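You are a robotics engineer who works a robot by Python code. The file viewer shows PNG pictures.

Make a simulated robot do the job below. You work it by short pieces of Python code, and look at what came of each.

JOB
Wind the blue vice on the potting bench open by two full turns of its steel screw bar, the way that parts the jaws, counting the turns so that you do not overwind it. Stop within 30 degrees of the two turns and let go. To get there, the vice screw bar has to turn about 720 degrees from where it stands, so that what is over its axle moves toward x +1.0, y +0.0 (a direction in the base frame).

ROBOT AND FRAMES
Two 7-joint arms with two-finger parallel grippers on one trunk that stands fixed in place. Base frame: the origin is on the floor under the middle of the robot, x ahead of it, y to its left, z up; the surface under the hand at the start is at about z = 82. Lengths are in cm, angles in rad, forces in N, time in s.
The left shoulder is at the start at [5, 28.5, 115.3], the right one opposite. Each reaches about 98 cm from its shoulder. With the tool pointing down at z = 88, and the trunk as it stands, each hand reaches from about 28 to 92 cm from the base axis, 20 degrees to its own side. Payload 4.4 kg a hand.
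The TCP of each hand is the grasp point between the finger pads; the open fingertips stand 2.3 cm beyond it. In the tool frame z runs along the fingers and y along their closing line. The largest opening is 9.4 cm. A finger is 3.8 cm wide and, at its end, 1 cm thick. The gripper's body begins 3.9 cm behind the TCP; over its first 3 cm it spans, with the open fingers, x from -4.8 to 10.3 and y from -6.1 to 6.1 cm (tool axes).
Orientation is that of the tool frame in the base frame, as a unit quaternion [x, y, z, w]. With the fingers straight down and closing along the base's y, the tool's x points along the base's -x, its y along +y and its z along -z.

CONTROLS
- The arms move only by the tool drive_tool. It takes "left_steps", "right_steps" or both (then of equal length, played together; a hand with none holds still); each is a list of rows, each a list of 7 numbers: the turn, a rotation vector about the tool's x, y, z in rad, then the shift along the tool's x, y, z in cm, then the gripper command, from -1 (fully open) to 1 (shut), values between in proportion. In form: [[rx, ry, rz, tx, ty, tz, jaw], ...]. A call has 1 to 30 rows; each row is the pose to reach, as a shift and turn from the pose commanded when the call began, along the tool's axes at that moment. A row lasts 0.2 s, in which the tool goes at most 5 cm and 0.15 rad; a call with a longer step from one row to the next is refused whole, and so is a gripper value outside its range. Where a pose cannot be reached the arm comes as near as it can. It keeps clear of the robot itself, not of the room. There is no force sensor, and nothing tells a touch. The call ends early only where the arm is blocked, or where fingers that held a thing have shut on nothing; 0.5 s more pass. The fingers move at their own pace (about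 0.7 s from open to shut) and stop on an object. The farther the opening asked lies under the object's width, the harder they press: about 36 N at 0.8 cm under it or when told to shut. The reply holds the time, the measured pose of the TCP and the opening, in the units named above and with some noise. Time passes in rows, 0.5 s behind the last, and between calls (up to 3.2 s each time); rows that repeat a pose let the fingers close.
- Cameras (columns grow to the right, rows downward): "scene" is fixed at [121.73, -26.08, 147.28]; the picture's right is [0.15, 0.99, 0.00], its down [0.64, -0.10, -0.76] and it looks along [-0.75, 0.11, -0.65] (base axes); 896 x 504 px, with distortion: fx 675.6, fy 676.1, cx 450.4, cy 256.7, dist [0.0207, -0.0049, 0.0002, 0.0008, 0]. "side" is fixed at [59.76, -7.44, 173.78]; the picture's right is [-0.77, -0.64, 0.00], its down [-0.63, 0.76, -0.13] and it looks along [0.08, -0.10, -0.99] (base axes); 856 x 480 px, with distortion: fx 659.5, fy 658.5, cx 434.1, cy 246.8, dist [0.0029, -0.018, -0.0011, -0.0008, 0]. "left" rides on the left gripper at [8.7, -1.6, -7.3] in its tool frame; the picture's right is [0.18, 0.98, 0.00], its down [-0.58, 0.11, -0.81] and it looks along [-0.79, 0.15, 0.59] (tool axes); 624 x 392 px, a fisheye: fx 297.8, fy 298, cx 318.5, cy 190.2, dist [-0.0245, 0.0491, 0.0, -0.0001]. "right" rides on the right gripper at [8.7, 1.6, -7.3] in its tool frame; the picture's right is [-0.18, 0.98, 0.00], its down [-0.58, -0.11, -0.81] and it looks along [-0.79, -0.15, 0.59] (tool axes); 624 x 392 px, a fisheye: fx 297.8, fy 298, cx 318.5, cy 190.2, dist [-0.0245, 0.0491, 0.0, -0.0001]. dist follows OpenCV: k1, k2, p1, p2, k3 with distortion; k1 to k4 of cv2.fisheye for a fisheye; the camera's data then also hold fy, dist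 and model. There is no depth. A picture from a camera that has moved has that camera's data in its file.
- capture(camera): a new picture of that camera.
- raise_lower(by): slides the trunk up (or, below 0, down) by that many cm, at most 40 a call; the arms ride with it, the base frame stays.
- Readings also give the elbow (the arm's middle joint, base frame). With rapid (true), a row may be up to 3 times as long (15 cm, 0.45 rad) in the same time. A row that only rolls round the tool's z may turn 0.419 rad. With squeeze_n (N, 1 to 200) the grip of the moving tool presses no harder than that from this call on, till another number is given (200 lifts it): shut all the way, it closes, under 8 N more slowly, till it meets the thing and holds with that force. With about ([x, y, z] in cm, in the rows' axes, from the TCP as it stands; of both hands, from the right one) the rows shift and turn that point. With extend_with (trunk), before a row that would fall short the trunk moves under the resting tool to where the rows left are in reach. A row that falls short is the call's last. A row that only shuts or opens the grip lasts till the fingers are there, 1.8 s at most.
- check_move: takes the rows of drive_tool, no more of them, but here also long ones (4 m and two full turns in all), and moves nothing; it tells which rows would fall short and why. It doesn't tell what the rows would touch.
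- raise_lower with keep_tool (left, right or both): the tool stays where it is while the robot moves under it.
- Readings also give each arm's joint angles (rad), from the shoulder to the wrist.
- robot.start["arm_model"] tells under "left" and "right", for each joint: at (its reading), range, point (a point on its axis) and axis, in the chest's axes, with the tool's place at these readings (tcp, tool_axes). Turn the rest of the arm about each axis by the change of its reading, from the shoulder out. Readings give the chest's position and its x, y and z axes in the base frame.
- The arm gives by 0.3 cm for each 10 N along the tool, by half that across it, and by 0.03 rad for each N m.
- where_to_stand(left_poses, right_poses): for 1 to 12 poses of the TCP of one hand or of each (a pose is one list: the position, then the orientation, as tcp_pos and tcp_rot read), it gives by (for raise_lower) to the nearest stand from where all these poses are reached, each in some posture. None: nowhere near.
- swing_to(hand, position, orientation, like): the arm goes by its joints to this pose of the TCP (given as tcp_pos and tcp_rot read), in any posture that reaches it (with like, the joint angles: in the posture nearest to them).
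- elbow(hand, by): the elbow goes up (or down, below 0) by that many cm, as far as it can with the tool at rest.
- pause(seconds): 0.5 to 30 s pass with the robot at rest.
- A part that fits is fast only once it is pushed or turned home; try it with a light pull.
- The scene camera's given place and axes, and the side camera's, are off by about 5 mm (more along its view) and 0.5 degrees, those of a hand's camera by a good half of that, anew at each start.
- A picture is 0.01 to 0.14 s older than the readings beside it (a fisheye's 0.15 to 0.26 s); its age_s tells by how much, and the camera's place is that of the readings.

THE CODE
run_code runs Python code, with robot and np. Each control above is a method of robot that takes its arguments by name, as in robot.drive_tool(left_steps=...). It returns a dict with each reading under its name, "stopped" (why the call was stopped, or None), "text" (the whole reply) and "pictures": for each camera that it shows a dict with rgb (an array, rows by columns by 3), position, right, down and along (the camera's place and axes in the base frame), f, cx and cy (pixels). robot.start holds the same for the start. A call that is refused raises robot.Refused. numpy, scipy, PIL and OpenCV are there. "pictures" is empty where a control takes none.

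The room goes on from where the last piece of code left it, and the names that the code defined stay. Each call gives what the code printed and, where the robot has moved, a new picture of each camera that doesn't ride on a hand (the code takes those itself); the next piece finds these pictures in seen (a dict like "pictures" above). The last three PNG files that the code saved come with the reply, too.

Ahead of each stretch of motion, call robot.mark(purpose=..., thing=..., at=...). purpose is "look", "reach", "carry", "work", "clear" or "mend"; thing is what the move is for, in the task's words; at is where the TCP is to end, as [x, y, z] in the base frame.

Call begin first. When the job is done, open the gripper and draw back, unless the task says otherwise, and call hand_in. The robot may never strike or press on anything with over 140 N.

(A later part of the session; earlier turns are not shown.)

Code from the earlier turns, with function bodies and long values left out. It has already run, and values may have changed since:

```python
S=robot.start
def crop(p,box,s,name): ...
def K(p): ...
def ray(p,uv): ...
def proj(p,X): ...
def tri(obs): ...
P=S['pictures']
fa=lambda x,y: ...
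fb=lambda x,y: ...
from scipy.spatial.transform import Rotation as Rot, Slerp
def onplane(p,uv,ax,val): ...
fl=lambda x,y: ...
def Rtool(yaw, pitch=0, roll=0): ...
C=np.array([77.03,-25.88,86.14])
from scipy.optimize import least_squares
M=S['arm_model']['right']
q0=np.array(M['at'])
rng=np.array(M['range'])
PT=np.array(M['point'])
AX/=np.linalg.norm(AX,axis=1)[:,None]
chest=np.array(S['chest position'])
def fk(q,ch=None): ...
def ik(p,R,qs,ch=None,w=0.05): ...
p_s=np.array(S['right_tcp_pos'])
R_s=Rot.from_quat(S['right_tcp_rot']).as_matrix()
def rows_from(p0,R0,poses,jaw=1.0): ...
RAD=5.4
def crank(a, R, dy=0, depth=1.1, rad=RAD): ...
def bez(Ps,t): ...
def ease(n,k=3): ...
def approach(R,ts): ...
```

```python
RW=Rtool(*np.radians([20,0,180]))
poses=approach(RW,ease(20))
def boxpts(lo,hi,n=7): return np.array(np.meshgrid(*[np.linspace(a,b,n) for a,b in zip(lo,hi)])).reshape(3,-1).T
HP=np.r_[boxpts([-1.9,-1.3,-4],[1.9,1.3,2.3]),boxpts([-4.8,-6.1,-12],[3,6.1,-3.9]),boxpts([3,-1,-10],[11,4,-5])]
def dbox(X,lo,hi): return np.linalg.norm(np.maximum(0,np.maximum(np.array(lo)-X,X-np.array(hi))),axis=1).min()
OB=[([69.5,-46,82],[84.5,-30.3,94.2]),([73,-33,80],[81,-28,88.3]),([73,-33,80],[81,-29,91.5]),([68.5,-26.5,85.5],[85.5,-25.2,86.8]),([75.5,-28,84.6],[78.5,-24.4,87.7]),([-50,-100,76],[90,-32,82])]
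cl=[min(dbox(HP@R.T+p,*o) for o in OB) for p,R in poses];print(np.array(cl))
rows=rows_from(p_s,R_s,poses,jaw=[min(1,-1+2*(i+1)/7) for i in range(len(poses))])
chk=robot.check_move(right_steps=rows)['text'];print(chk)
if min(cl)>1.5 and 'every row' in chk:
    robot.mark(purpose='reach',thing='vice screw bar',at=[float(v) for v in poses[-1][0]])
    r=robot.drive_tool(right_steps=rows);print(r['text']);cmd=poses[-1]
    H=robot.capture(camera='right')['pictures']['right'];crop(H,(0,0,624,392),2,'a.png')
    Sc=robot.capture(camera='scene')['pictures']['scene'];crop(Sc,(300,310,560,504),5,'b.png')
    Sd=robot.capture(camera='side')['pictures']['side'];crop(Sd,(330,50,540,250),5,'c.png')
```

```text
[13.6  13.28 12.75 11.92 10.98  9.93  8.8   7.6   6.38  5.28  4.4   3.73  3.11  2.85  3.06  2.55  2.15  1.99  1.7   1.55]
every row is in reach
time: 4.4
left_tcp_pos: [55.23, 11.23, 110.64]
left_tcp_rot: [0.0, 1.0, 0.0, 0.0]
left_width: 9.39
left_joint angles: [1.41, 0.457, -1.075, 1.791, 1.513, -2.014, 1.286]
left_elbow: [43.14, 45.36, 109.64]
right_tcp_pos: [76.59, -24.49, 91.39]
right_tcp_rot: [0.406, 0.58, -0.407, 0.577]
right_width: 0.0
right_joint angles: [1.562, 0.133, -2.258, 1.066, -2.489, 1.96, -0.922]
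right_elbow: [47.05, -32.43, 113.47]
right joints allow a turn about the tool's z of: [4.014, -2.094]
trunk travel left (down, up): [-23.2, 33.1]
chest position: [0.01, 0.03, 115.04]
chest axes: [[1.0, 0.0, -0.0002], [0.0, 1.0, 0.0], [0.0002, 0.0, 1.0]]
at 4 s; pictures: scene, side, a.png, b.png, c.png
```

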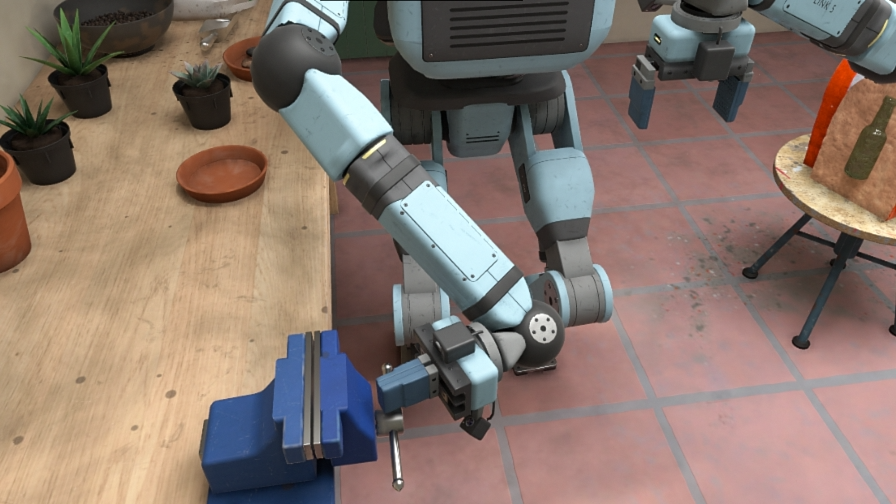

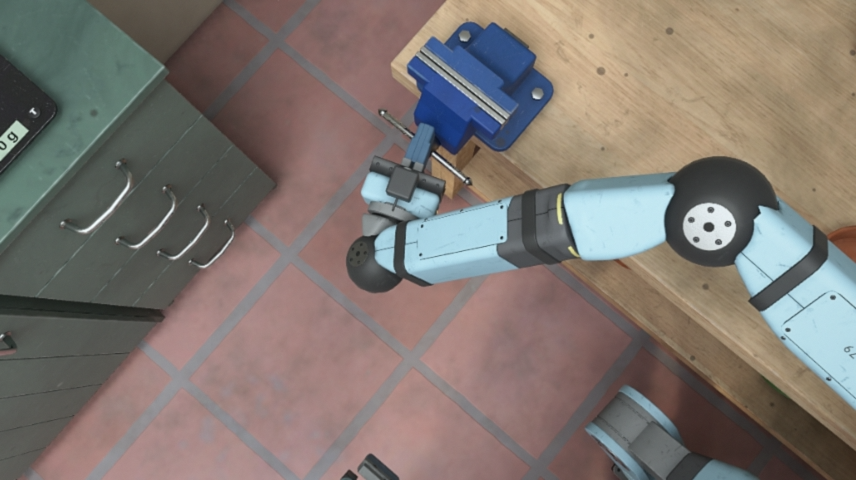

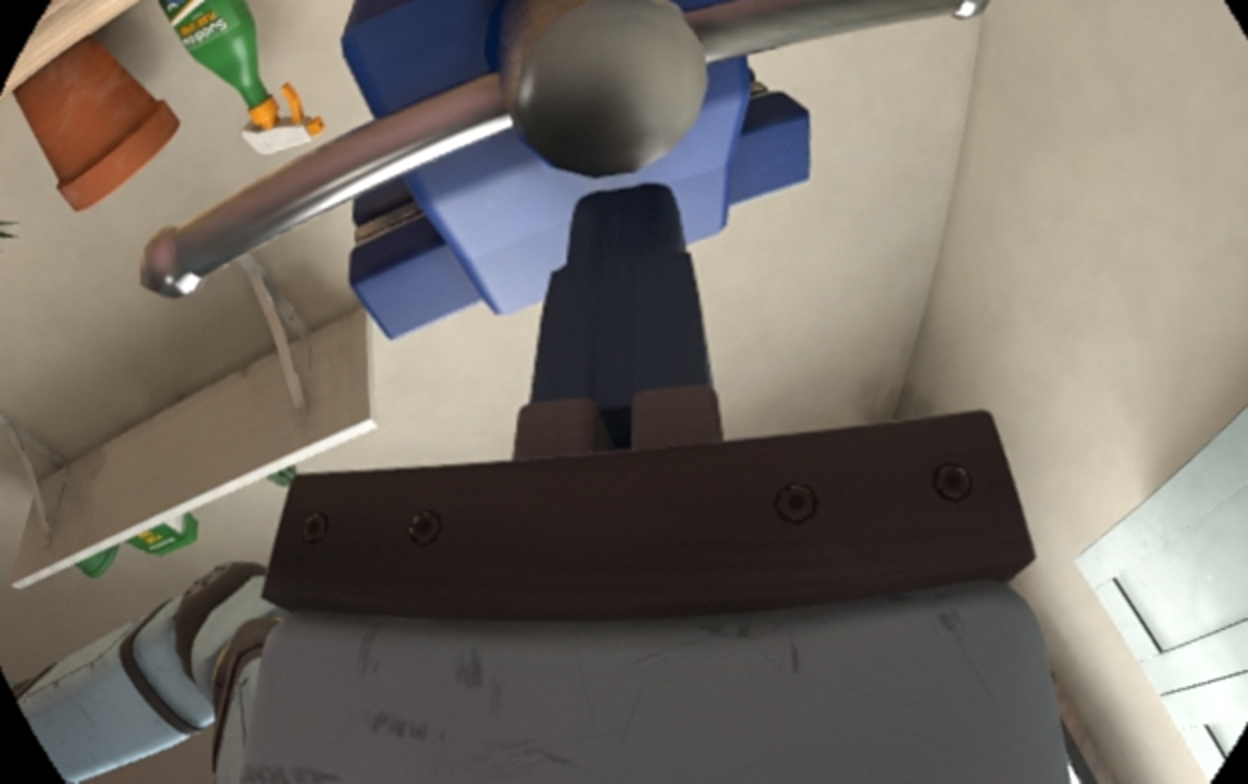

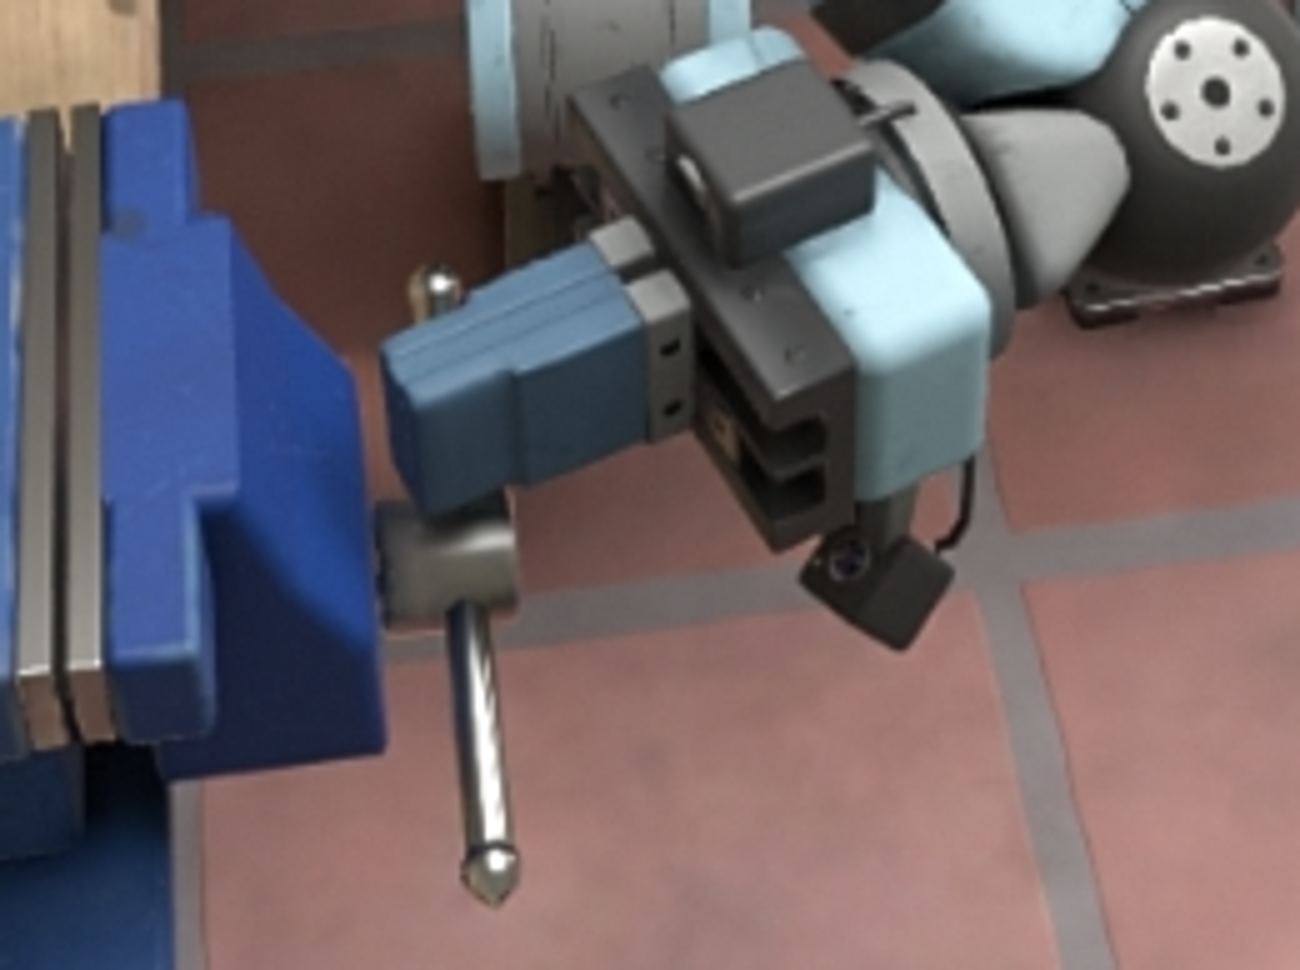

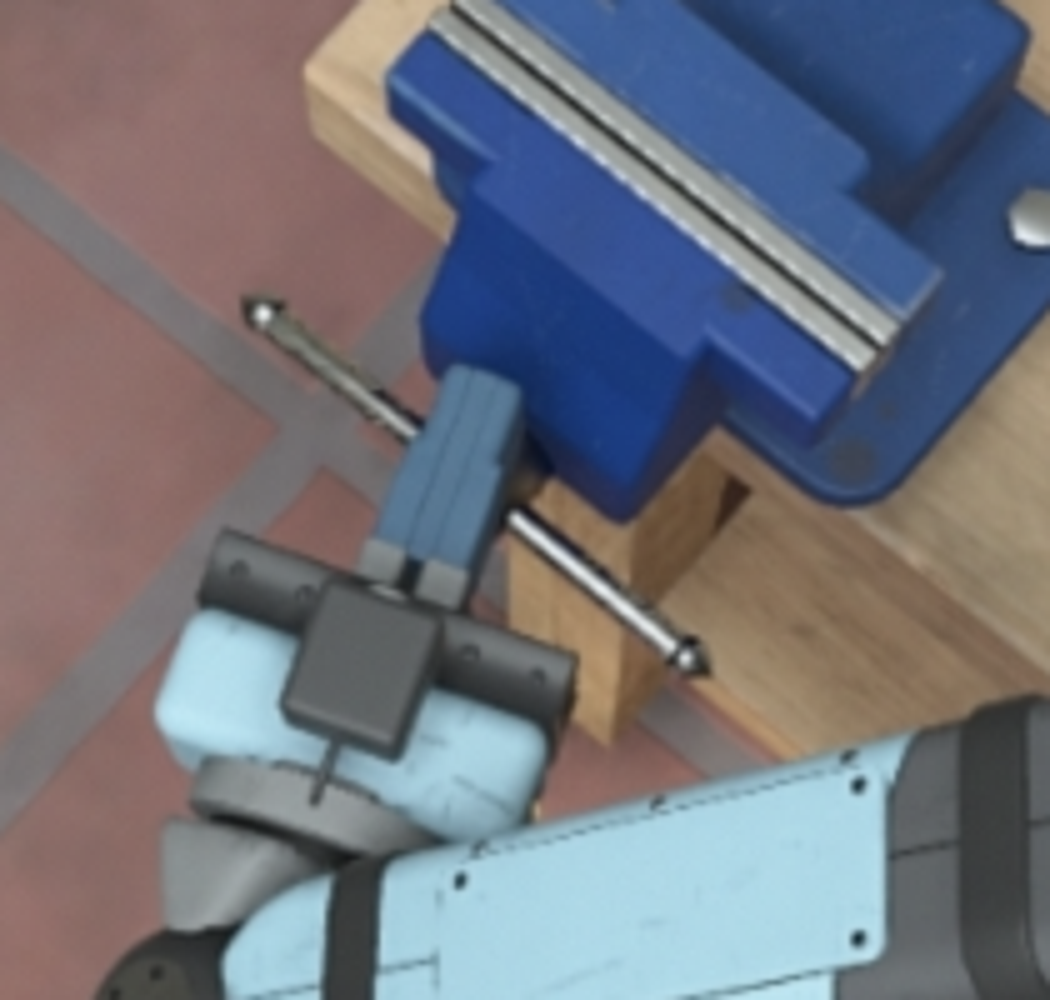

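```python
ga=lambda x,y:(300+(x+.5)/5-.5,310+(y+.5)/5-.5)
gb=lambda x,y:(330+(x+.5)/5-.5,50+(y+.5)/5-.5)
pm=np.array(r['right_tcp_pos']);Rm=Rot.from_quat(r['right_tcp_rot']).as_matrix()
print('cmd',cmd[0],'meas',pm)
print('tip top mid',tri([(Sc,ga(397,371)),(Sd,gb(478,370))]),'expected',pm+Rm@[-1.9,0,2.3])
print('root top mid',tri([(Sc,ga(607,264)),(Sd,gb(415,557))]))
scr=[((620,101),(539,677)),((657,157),(470,654)),((753,293),(305,593)),((795,355),(238,569))]
X=np.array([tri([(Sc,ga(*a)),(Sd,gb(*b))])[0] for a,b in scr]);print('screws tool frame',(X-pm)@Rm)
for n,uv,a,b in[('near',(176,262),(1036,287),(538,858)),('far',(962,-4),(1090,870),(112,513))]:
    print(n,tri([(H,fl(*uv)),(P['scene'],fa(*a)),(P['side'],fb(*b))]))
print('hub face',onplane(H,fl(610,82),1,-24.48),onplane(H,fl(513,100),1,-24.48),onplane(H,fl(707,70),1,-24.48),onplane(H,fl(605,176),1,-24.48))
print('proj',proj(H,[[69.43,-25.86,86.14],[84.6,-25.93,86.11],[77.03,-24.48,86.14],pm+Rm@[1.9,0,2.3]])*2)
print('face bottom near corner',onplane(H,fl(345,42),1,-28),'top near',onplane(H,fl(405,175),1,-28))
```

```text
cmd [ 76.57 -24.62  91.54] meas [ 76.59 -24.49  91.39]
tip top mid (array([ 77.46, -26.8 ,  93.09]), [0.15, 0.15]) expected [ 77.38 -26.66  93.28]
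root top mid (array([ 75.51, -22.16,  93.27]), [0.02, 0.02])
screws tool frame [[-2.14 -4.12 -4.62]
 [-2.09 -2.31 -4.62]
 [-2.25  2.07 -4.58]
 [-2.22  3.86 -4.58]]
near (array([ 69.52, -25.84,  86.36]), [0.09, 0.22, 0.23])
far (array([ 84.66, -25.85,  86.45]), [0.14, 0.18, 0.24])
hub face [ 77.09 -24.48  86.13] [ 75.8  -24.48  85.91] [ 78.49 -24.48  86.38] [ 76.7  -24.48  87.57]
proj [[159.19 253.4 ]
 [954.06 -27.78]
 [605.09  83.3 ]
 [624.79 191.01]]
face bottom near corner [ 73.54 -28.    85.05] top near [ 73.44 -28.    88.02]
at 4 s; pictures: none, as the robot has not moved
```

```python
C=np.array([77.04,-25.8,86.25]);A0=64.0;PITCH=0.4
def wind(a0,a1,n,off0=None):
    global cmd
    ts=ease(n,2)
    f=lambda a:crank(a,RW,dy=PITCH*max(0,a-A0)/360)
    off=cmd[0]-f(a0)
    poses=[(f(a0+(a1-a0)*t)+off*max(0,1-(a1-a0)*t/50),RW) for t in ts]
    robot.mark(purpose='work',thing='vice screw bar',at=[float(v) for v in poses[-1][0]])
    r=robot.drive_tool(right_steps=rows_from(cmd[0],cmd[1],poses));cmd=poses[-1]
    print(r['stopped'],'cmd',cmd[0],'meas',r['right_tcp_pos'],r['right_tcp_rot'],r['right_joint angles'],r['time'])
    return r
def look():
    global H,Sc,Sd
    H=robot.capture(camera='right')['pictures']['right'];crop(H,(0,0,624,392),2,'a.png')
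    Sc=robot.capture(camera='scene')['pictures']['scene'];crop(Sc,(260,310,520,504),5,'b.png')
    Sd=robot.capture(camera='side')['pictures']['side'];crop(Sd,(330,30,540,230),5,'c.png')
r=wind(0,A0+180,22);look()
```

```text
None cmd [ 71.8  -24.54  83.88] meas [71.58, -24.36, 83.82] [0.405, 0.581, -0.406, 0.578] [1.466, 0.141, -2.29, 1.136, -2.48, 2.009, -0.777] 9.1
at 9 s; pictures: scene, side, a.png, b.png, c.png
```

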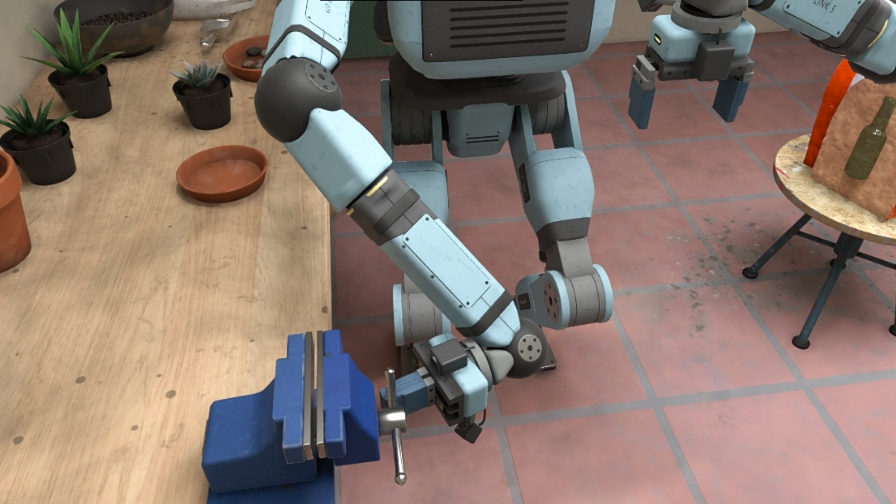

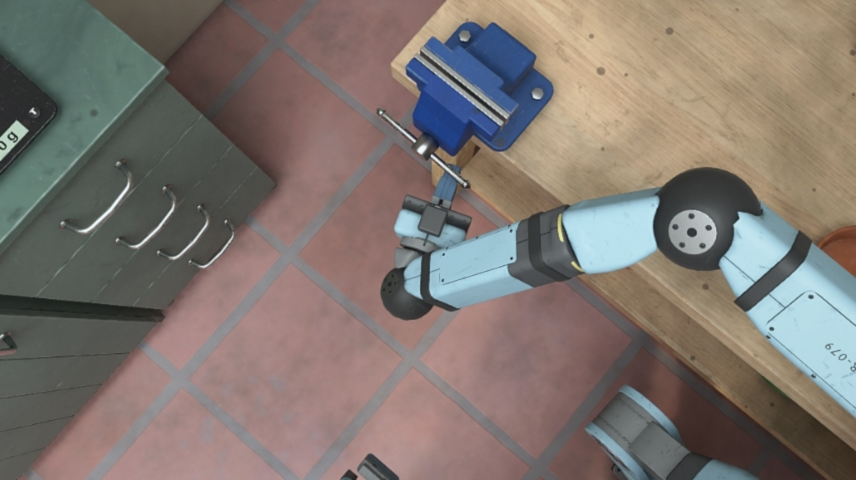

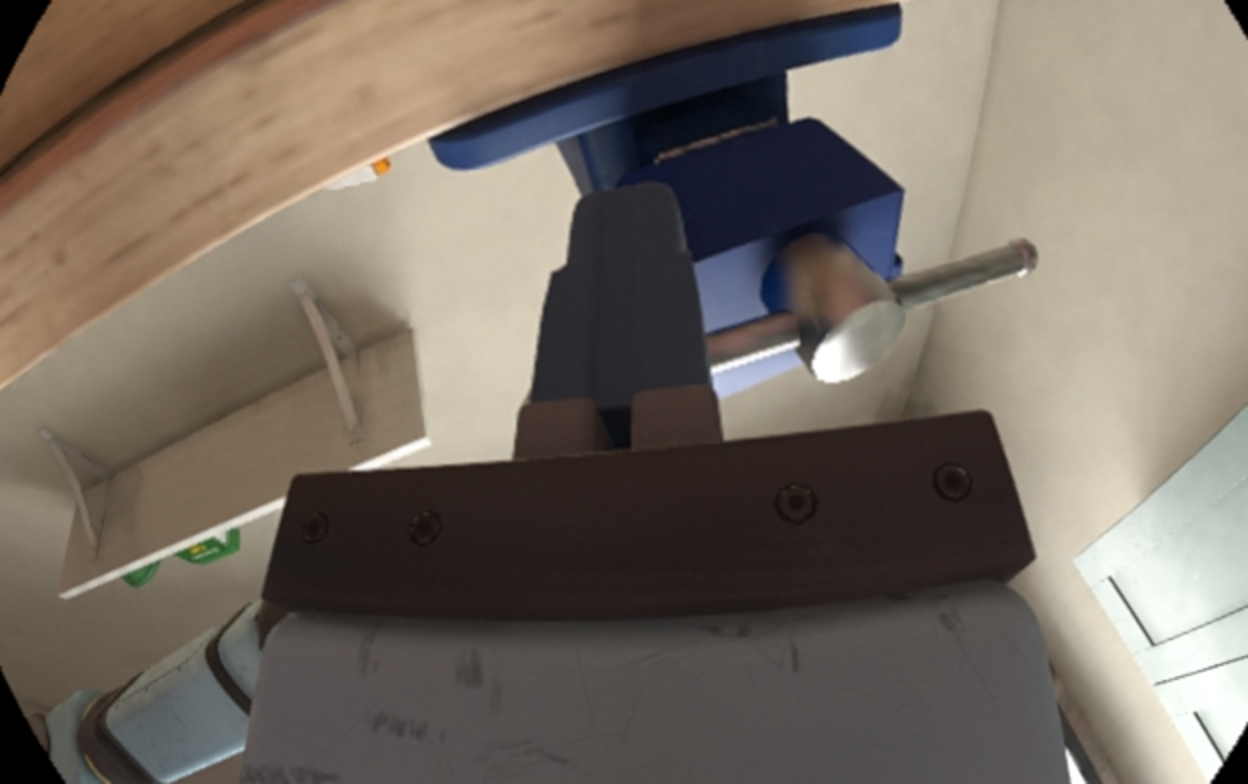

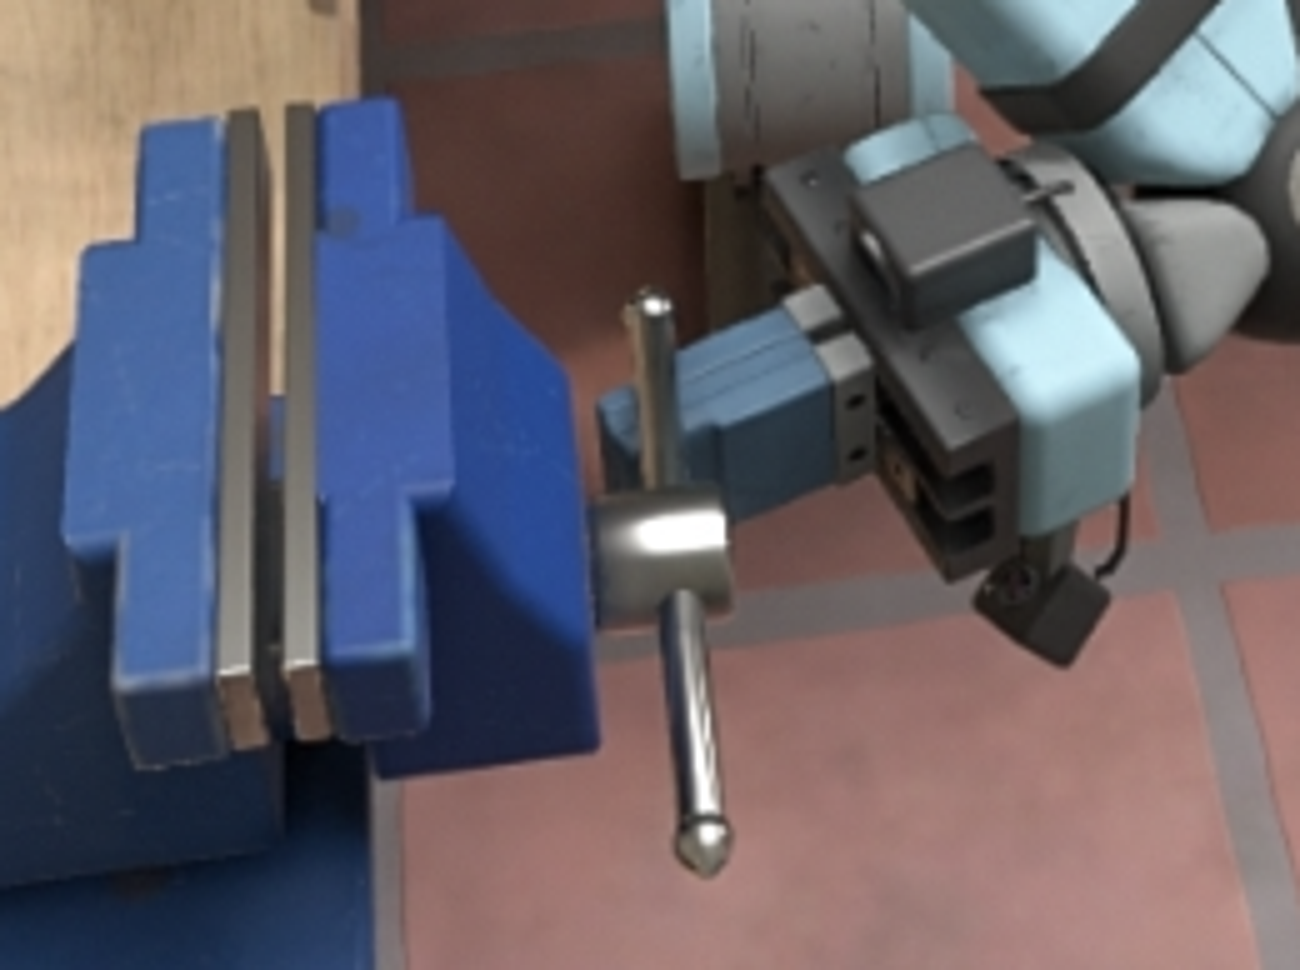

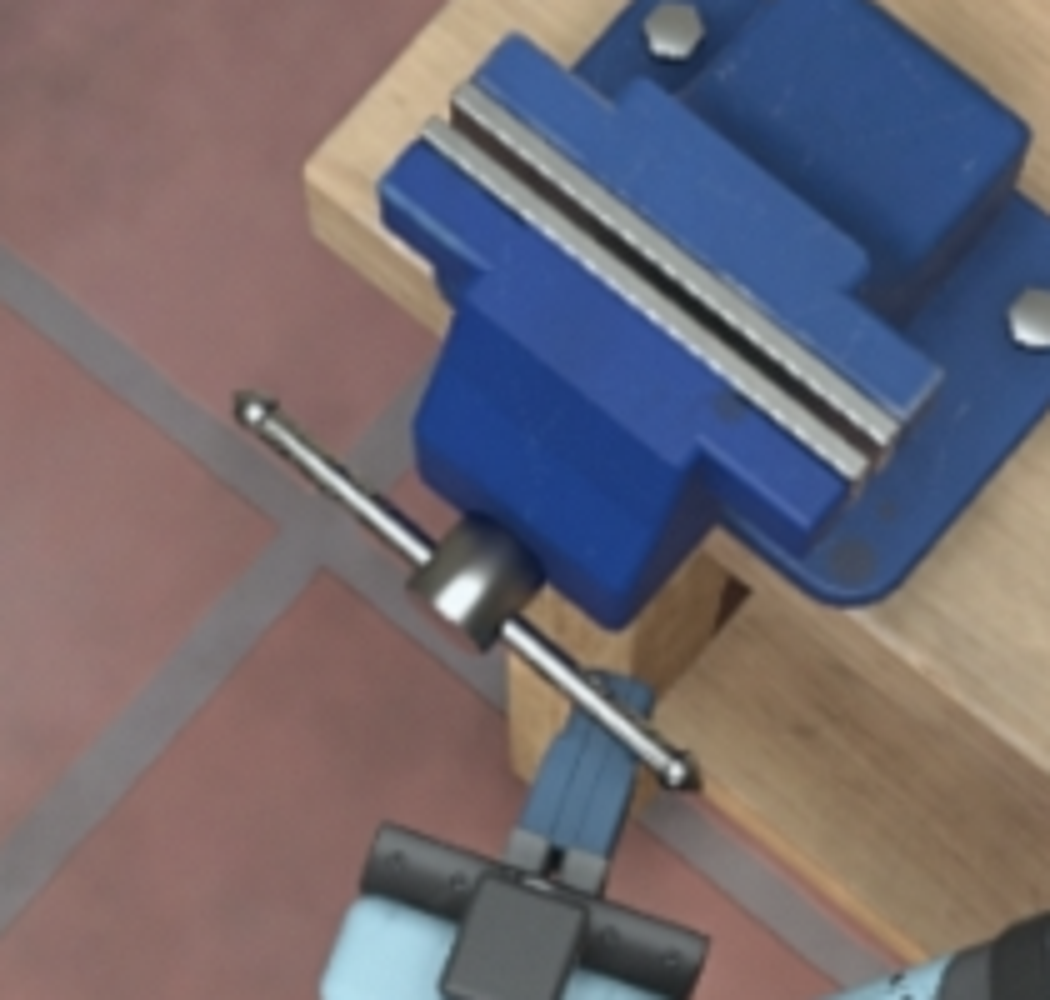

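```python
ha=lambda x,y:(260+(x+.5)/5-.5,310+(y+.5)/5-.5)
hb=lambda x,y:(330+(x+.5)/5-.5,30+(y+.5)/5-.5)
n_=tri([(Sc,ha(650,311)),(Sd,hb(678,770))])[0];f_=tri([(Sc,ha(704,842)),(Sd,hb(255,412))])[0]
tilt=np.degrees(np.arctan2(n_[2]-f_[2],f_[0]-n_[0]))
j1=tri([(Sc,ha(300,105)),(Sd,hb(857,472))])[0];j2=tri([(Sc,ha(300,663)),(Sd,hb(428,127))])[0]
print(n_,f_,'turned',180+tilt,'jaw out',j1[1]+32.92,j2[1]+33.0)
PITCH=0.6
a0,a1=A0+180,A0+725
ps=[(crank(a0+(a1-a0)*t,RW,dy=PITCH*(a0+(a1-a0)*t-A0)/360),RW) for t in ease(30,2)]
chk=robot.check_move(right_steps=rows_from(cmd[0],cmd[1],ps))['text'];print(chk)
if 'every row' in chk and abs((j1[1]+32.92+j2[1]+33.0)/2-0.29)<0.06:
    r=wind(a0,a1,30);look()
```

```text
[ 69.52 -25.59  85.34] [ 84.53 -25.63  86.95] turned 173.8777574979981 jaw out 0.3100000000000023 0.3100000000000023
every row is in reach
None cmd [ 81.7  -23.53  88.19] meas [81.58, -23.42, 88.35] [0.406, 0.579, -0.406, 0.58] [1.449, -0.042, -2.388, 0.665, -2.396, 1.759, -0.988] 15.6
at 16 s; pictures: scene, side, a.png, b.png, c.png
```

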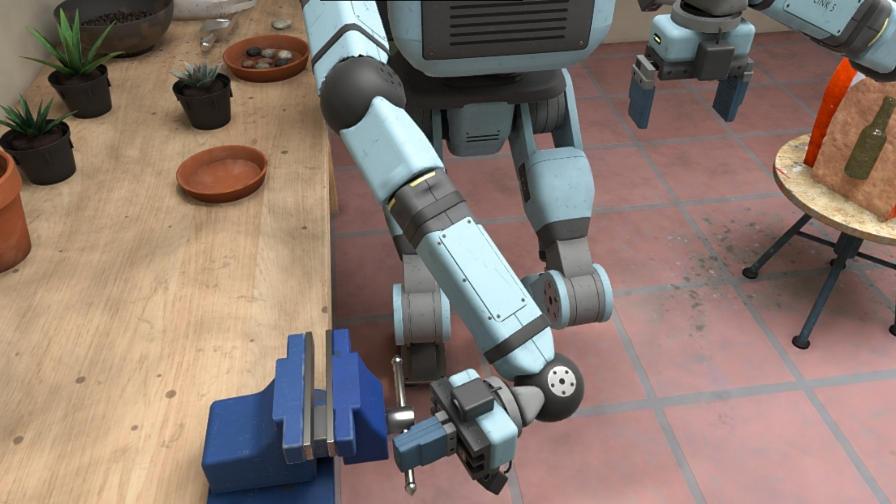

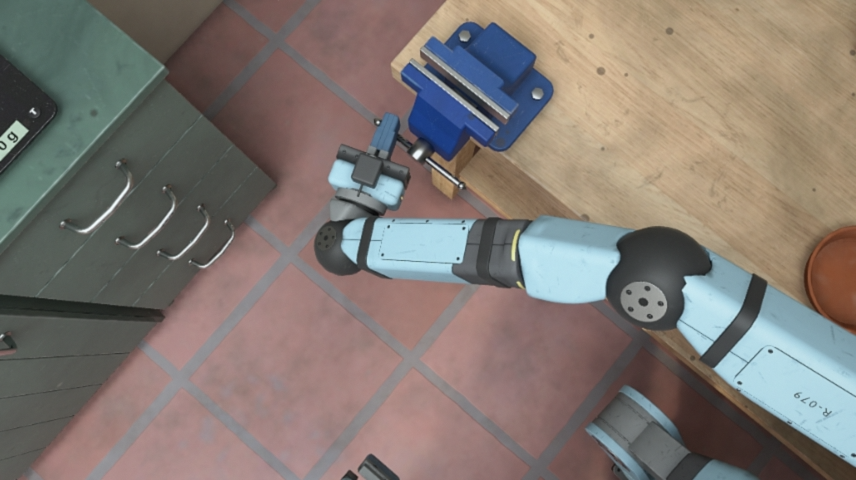

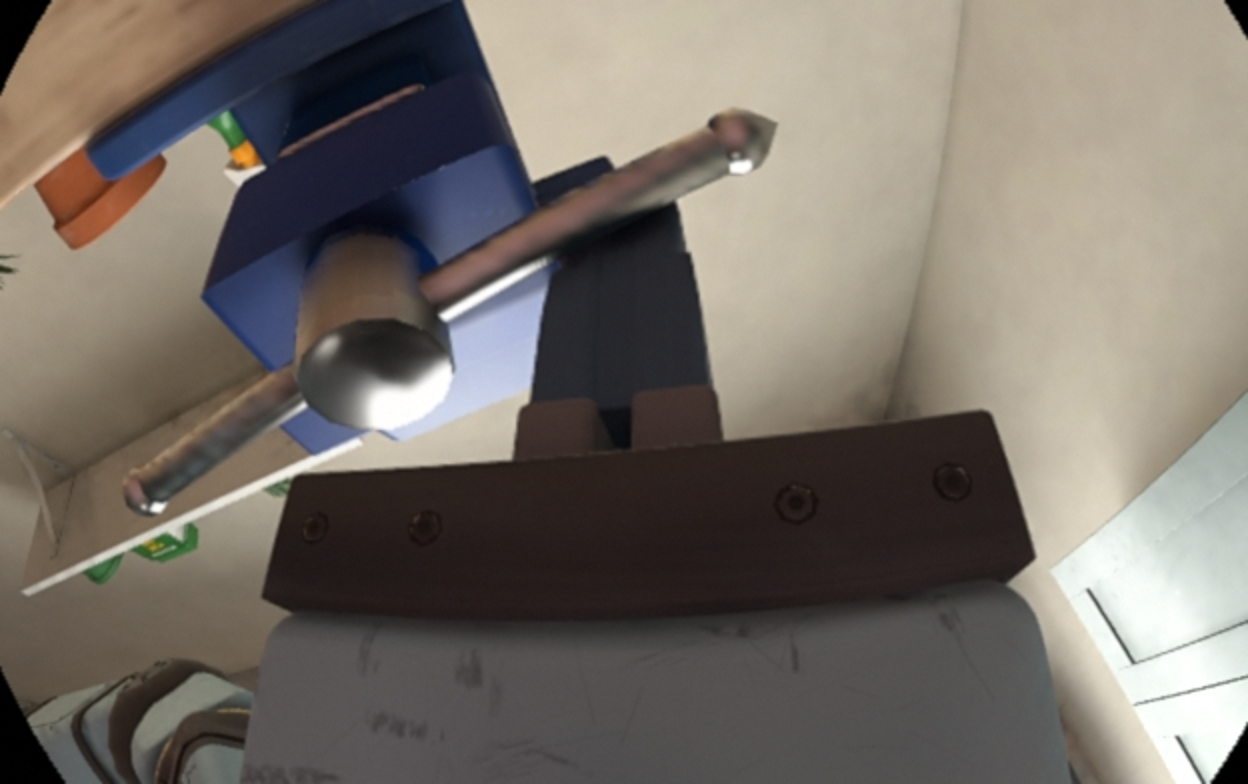

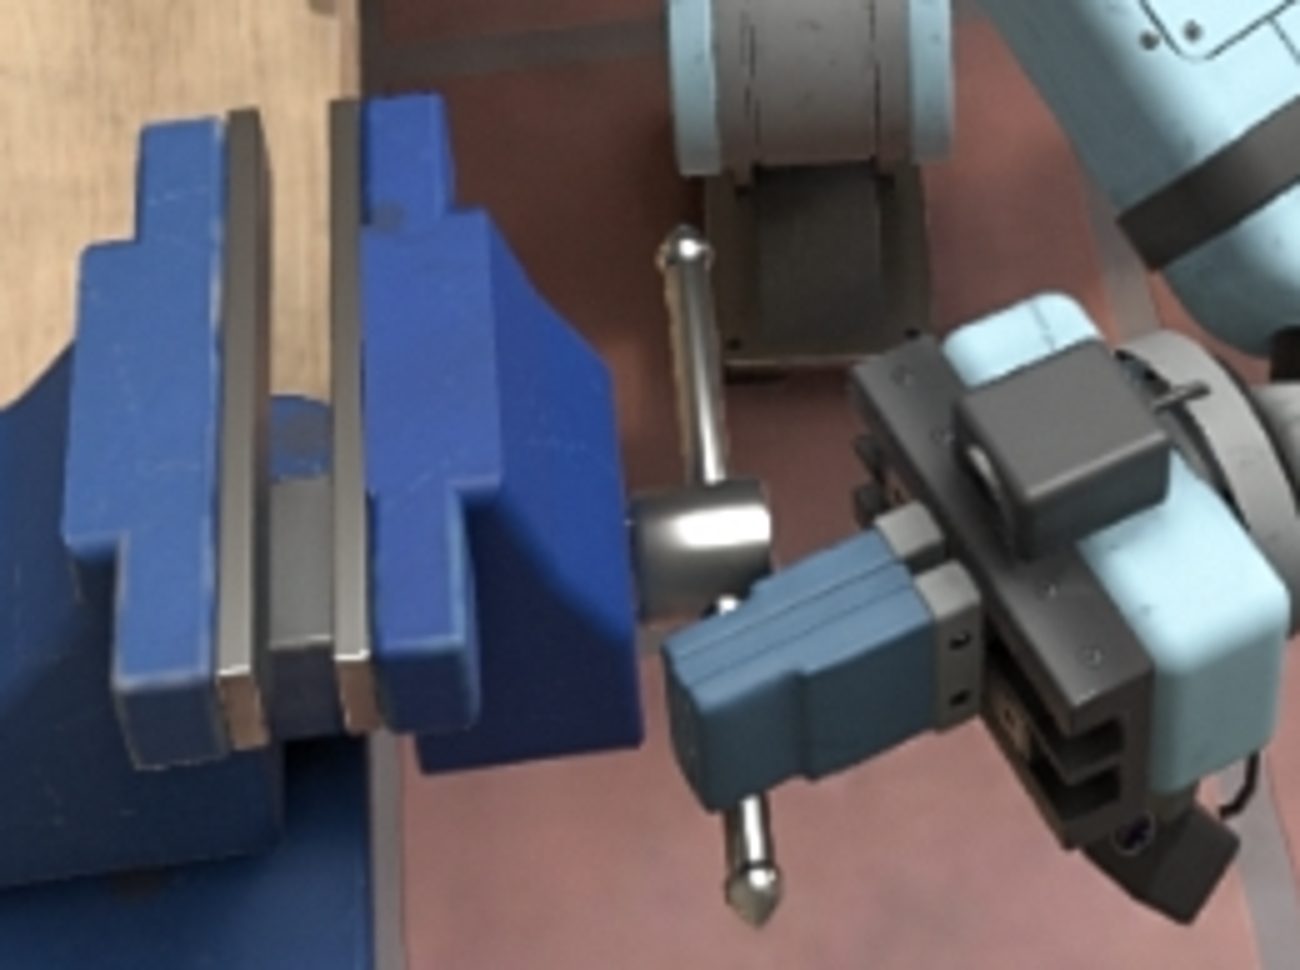

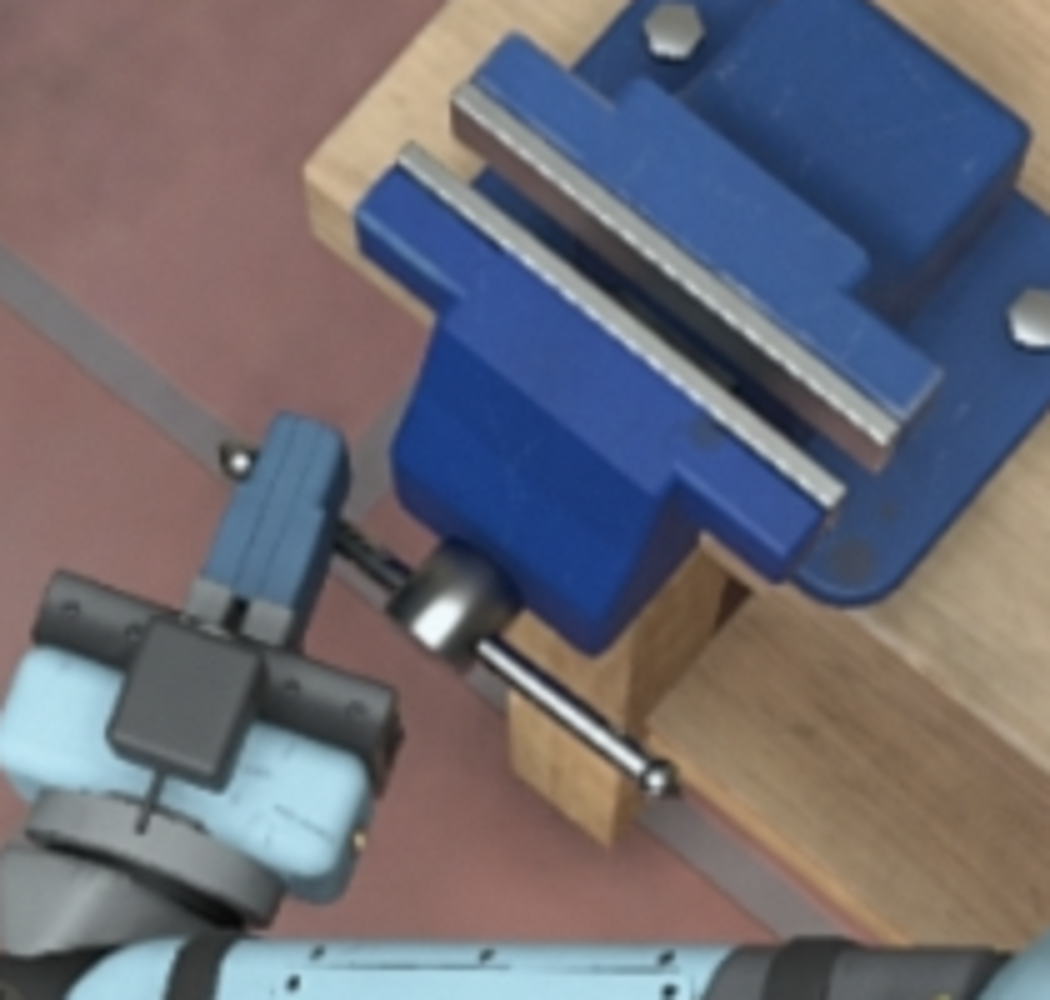

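```python
n_=tri([(Sc,ha(686,251)),(Sd,hb(656,779))])[0];f_=tri([(Sc,ha(753,887)),(Sd,hb(238,461))])[0]
tilt=np.degrees(np.arctan2(n_[2]-f_[2],f_[0]-n_[0]))
j1=tri([(Sc,ha(346,101)),(Sd,hb(835,499))])[0];j2=tri([(Sc,ha(351,656)),(Sd,hb(405,154))])[0]
out=(j1[1]+32.92+j2[1]+33.0)/2
print(n_,f_,'turned',720+tilt,'jaw out',out,'=> deg by travel',out/0.31*174)
e=cmd[0]+np.array([-9,7.5,5.])
ps=[(bez([cmd[0],cmd[0]+[-1.8,3.5,2.8],e],t),RW) for t in ease(10,2)]
rows=rows_from(cmd[0],cmd[1],ps,jaw=[1,1,1,1,.6,.2,-.2,-.6,-1,-1])
chk=robot.check_move(right_steps=rows)['text'];print(chk)
if 'every row' in chk and abs(out/0.31*174-720)<70 and abs(tilt)<15:
    robot.mark(purpose='clear',thing='vice screw bar',at=[float(v) for v in e])
    r=robot.drive_tool(right_steps=rows);cmd=ps[-1];print(r['text']);look()
```

```text
[ 69.59 -24.62  87.37] [ 84.52 -24.69  85.04] turned 728.8701227493473 jaw out 1.2350000000000012 => deg by travel 693.1935483870975
every row is in reach
time: 18.0
left_tcp_pos: [55.21, 11.23, 110.63]
left_tcp_rot: [0.0, 1.0, 0.0, 0.0]
left_width: 9.39
left_joint angles: [1.401, 0.457, -1.077, 1.794, 1.506, -2.009, 1.285]
left_elbow: [43.01, 45.46, 110.11]
right_tcp_pos: [72.64, -15.95, 93.26]
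right_tcp_rot: [0.406, 0.578, -0.406, 0.58]
right_width: 9.38
right_joint angles: [1.66, -0.052, -2.417, 1.121, -2.192, 2.009, -0.792]
right_elbow: [46.98, -25.02, 118.01]
right joints allow a turn about the tool's z of: [3.665, -2.269]
trunk travel left (down, up): [-23.2, 33.1]
chest position: [-0.04, 0.01, 115.49]
chest axes: [[1.0, 0.0, 0.0], [0.0, 1.0, 0.0], [0.0, 0.0, 1.0]]
at 18 s; pictures: scene, side, a.png, b.png, c.png
```

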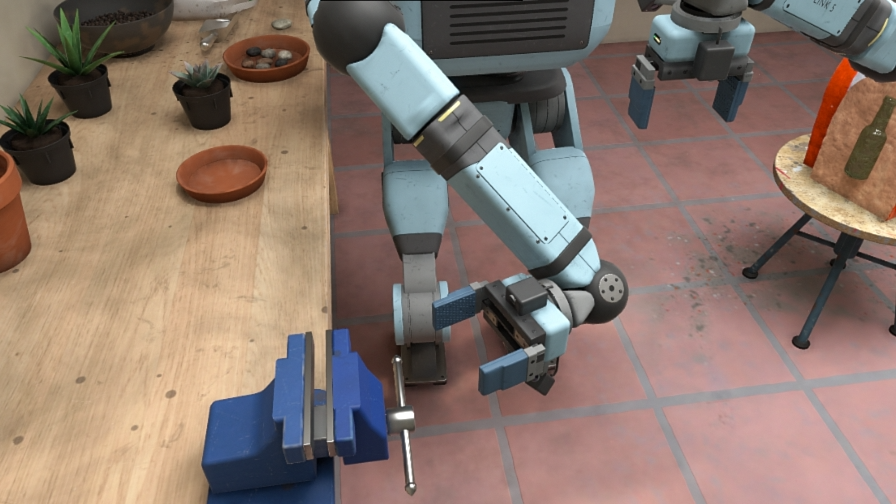

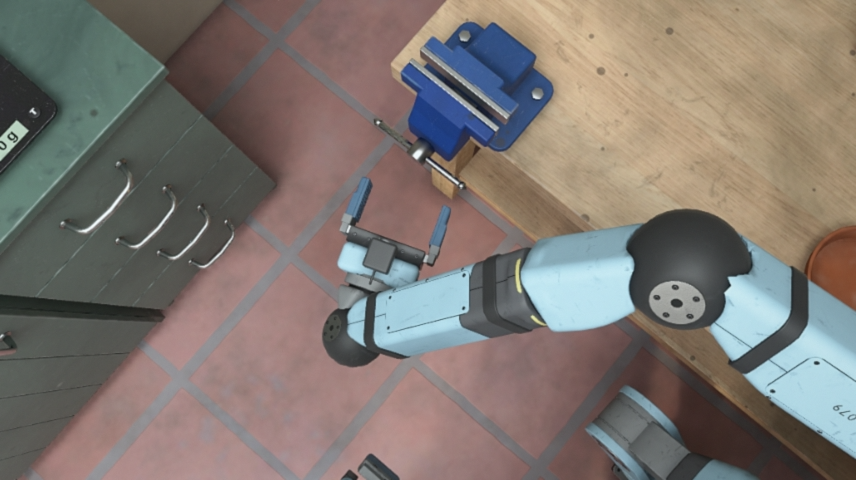

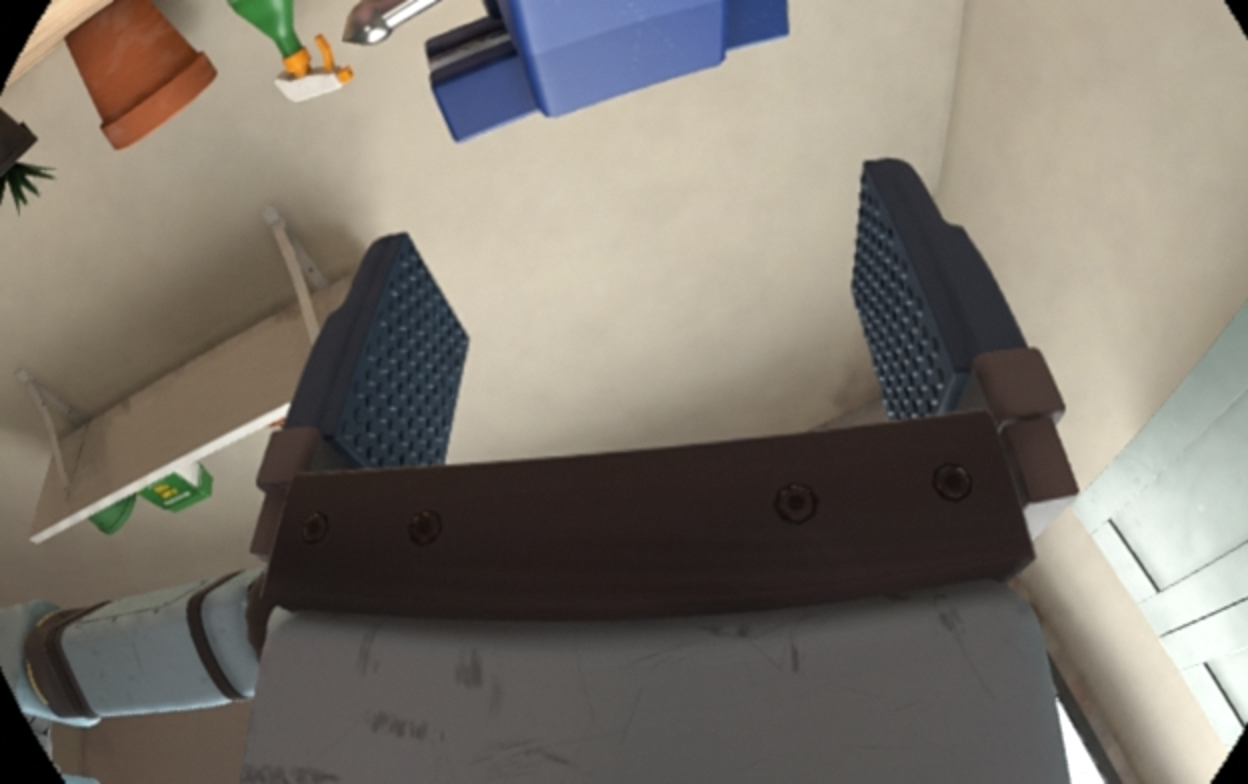

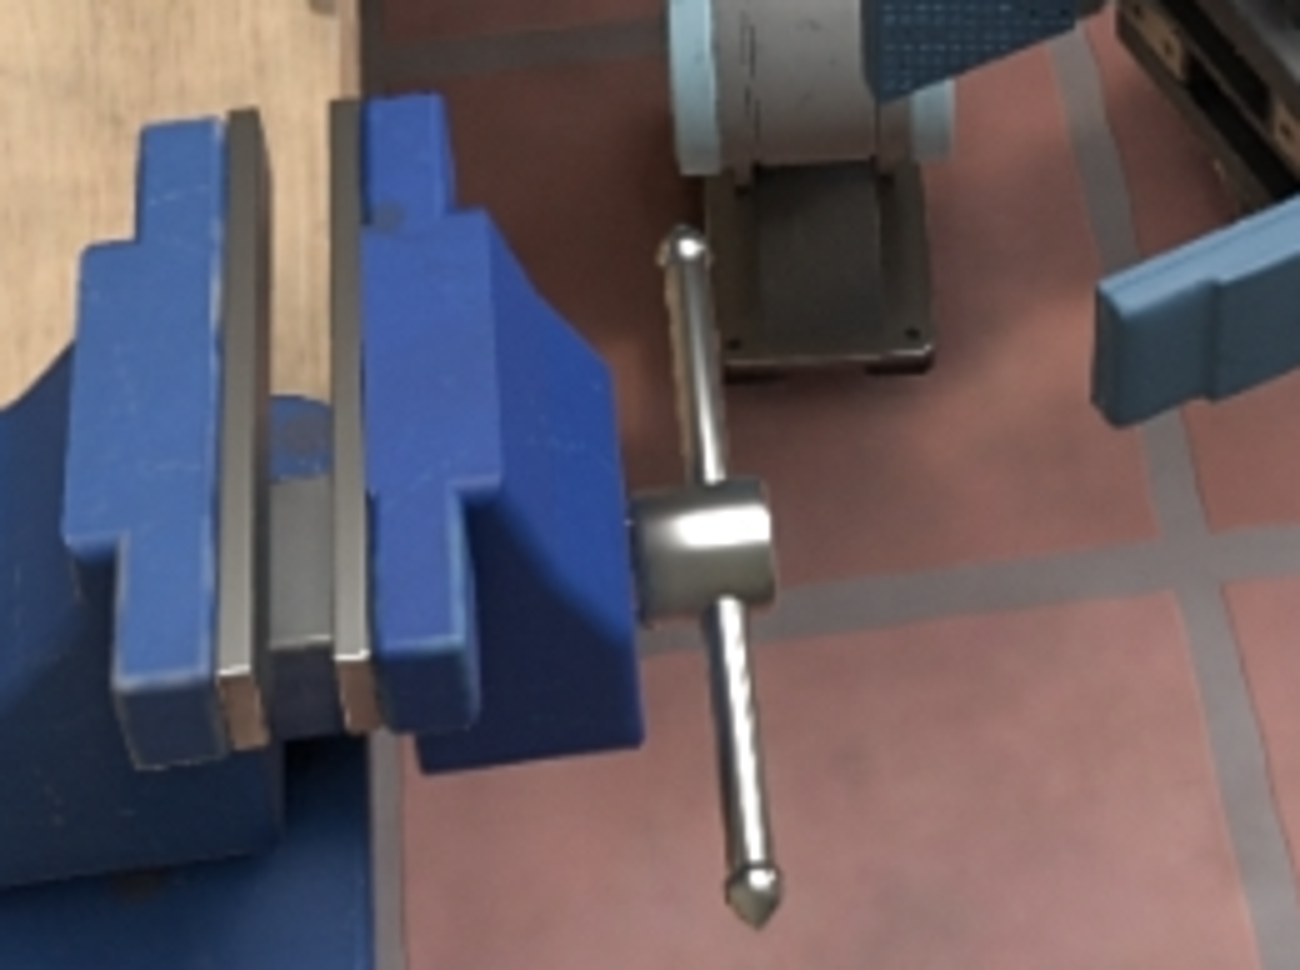

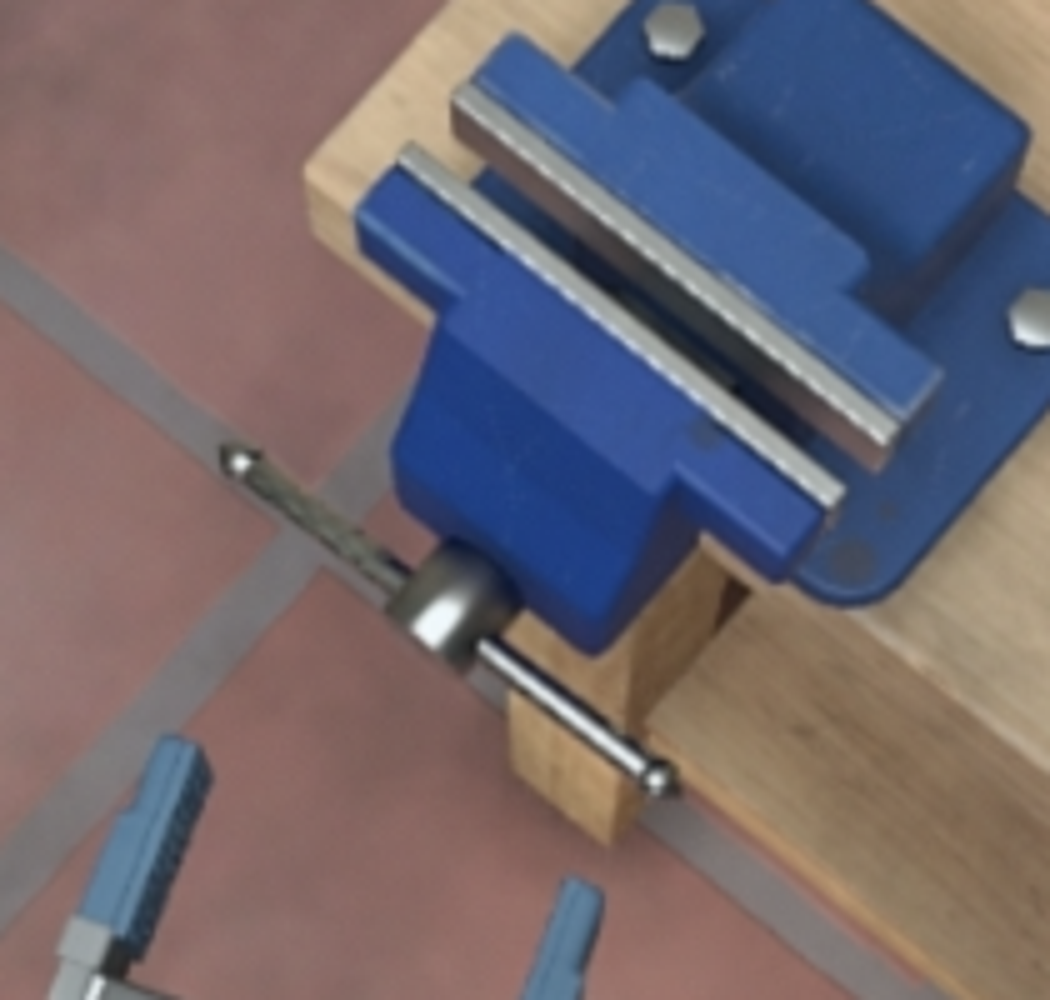

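Request:
hand_in()

```text
Handed in.
```

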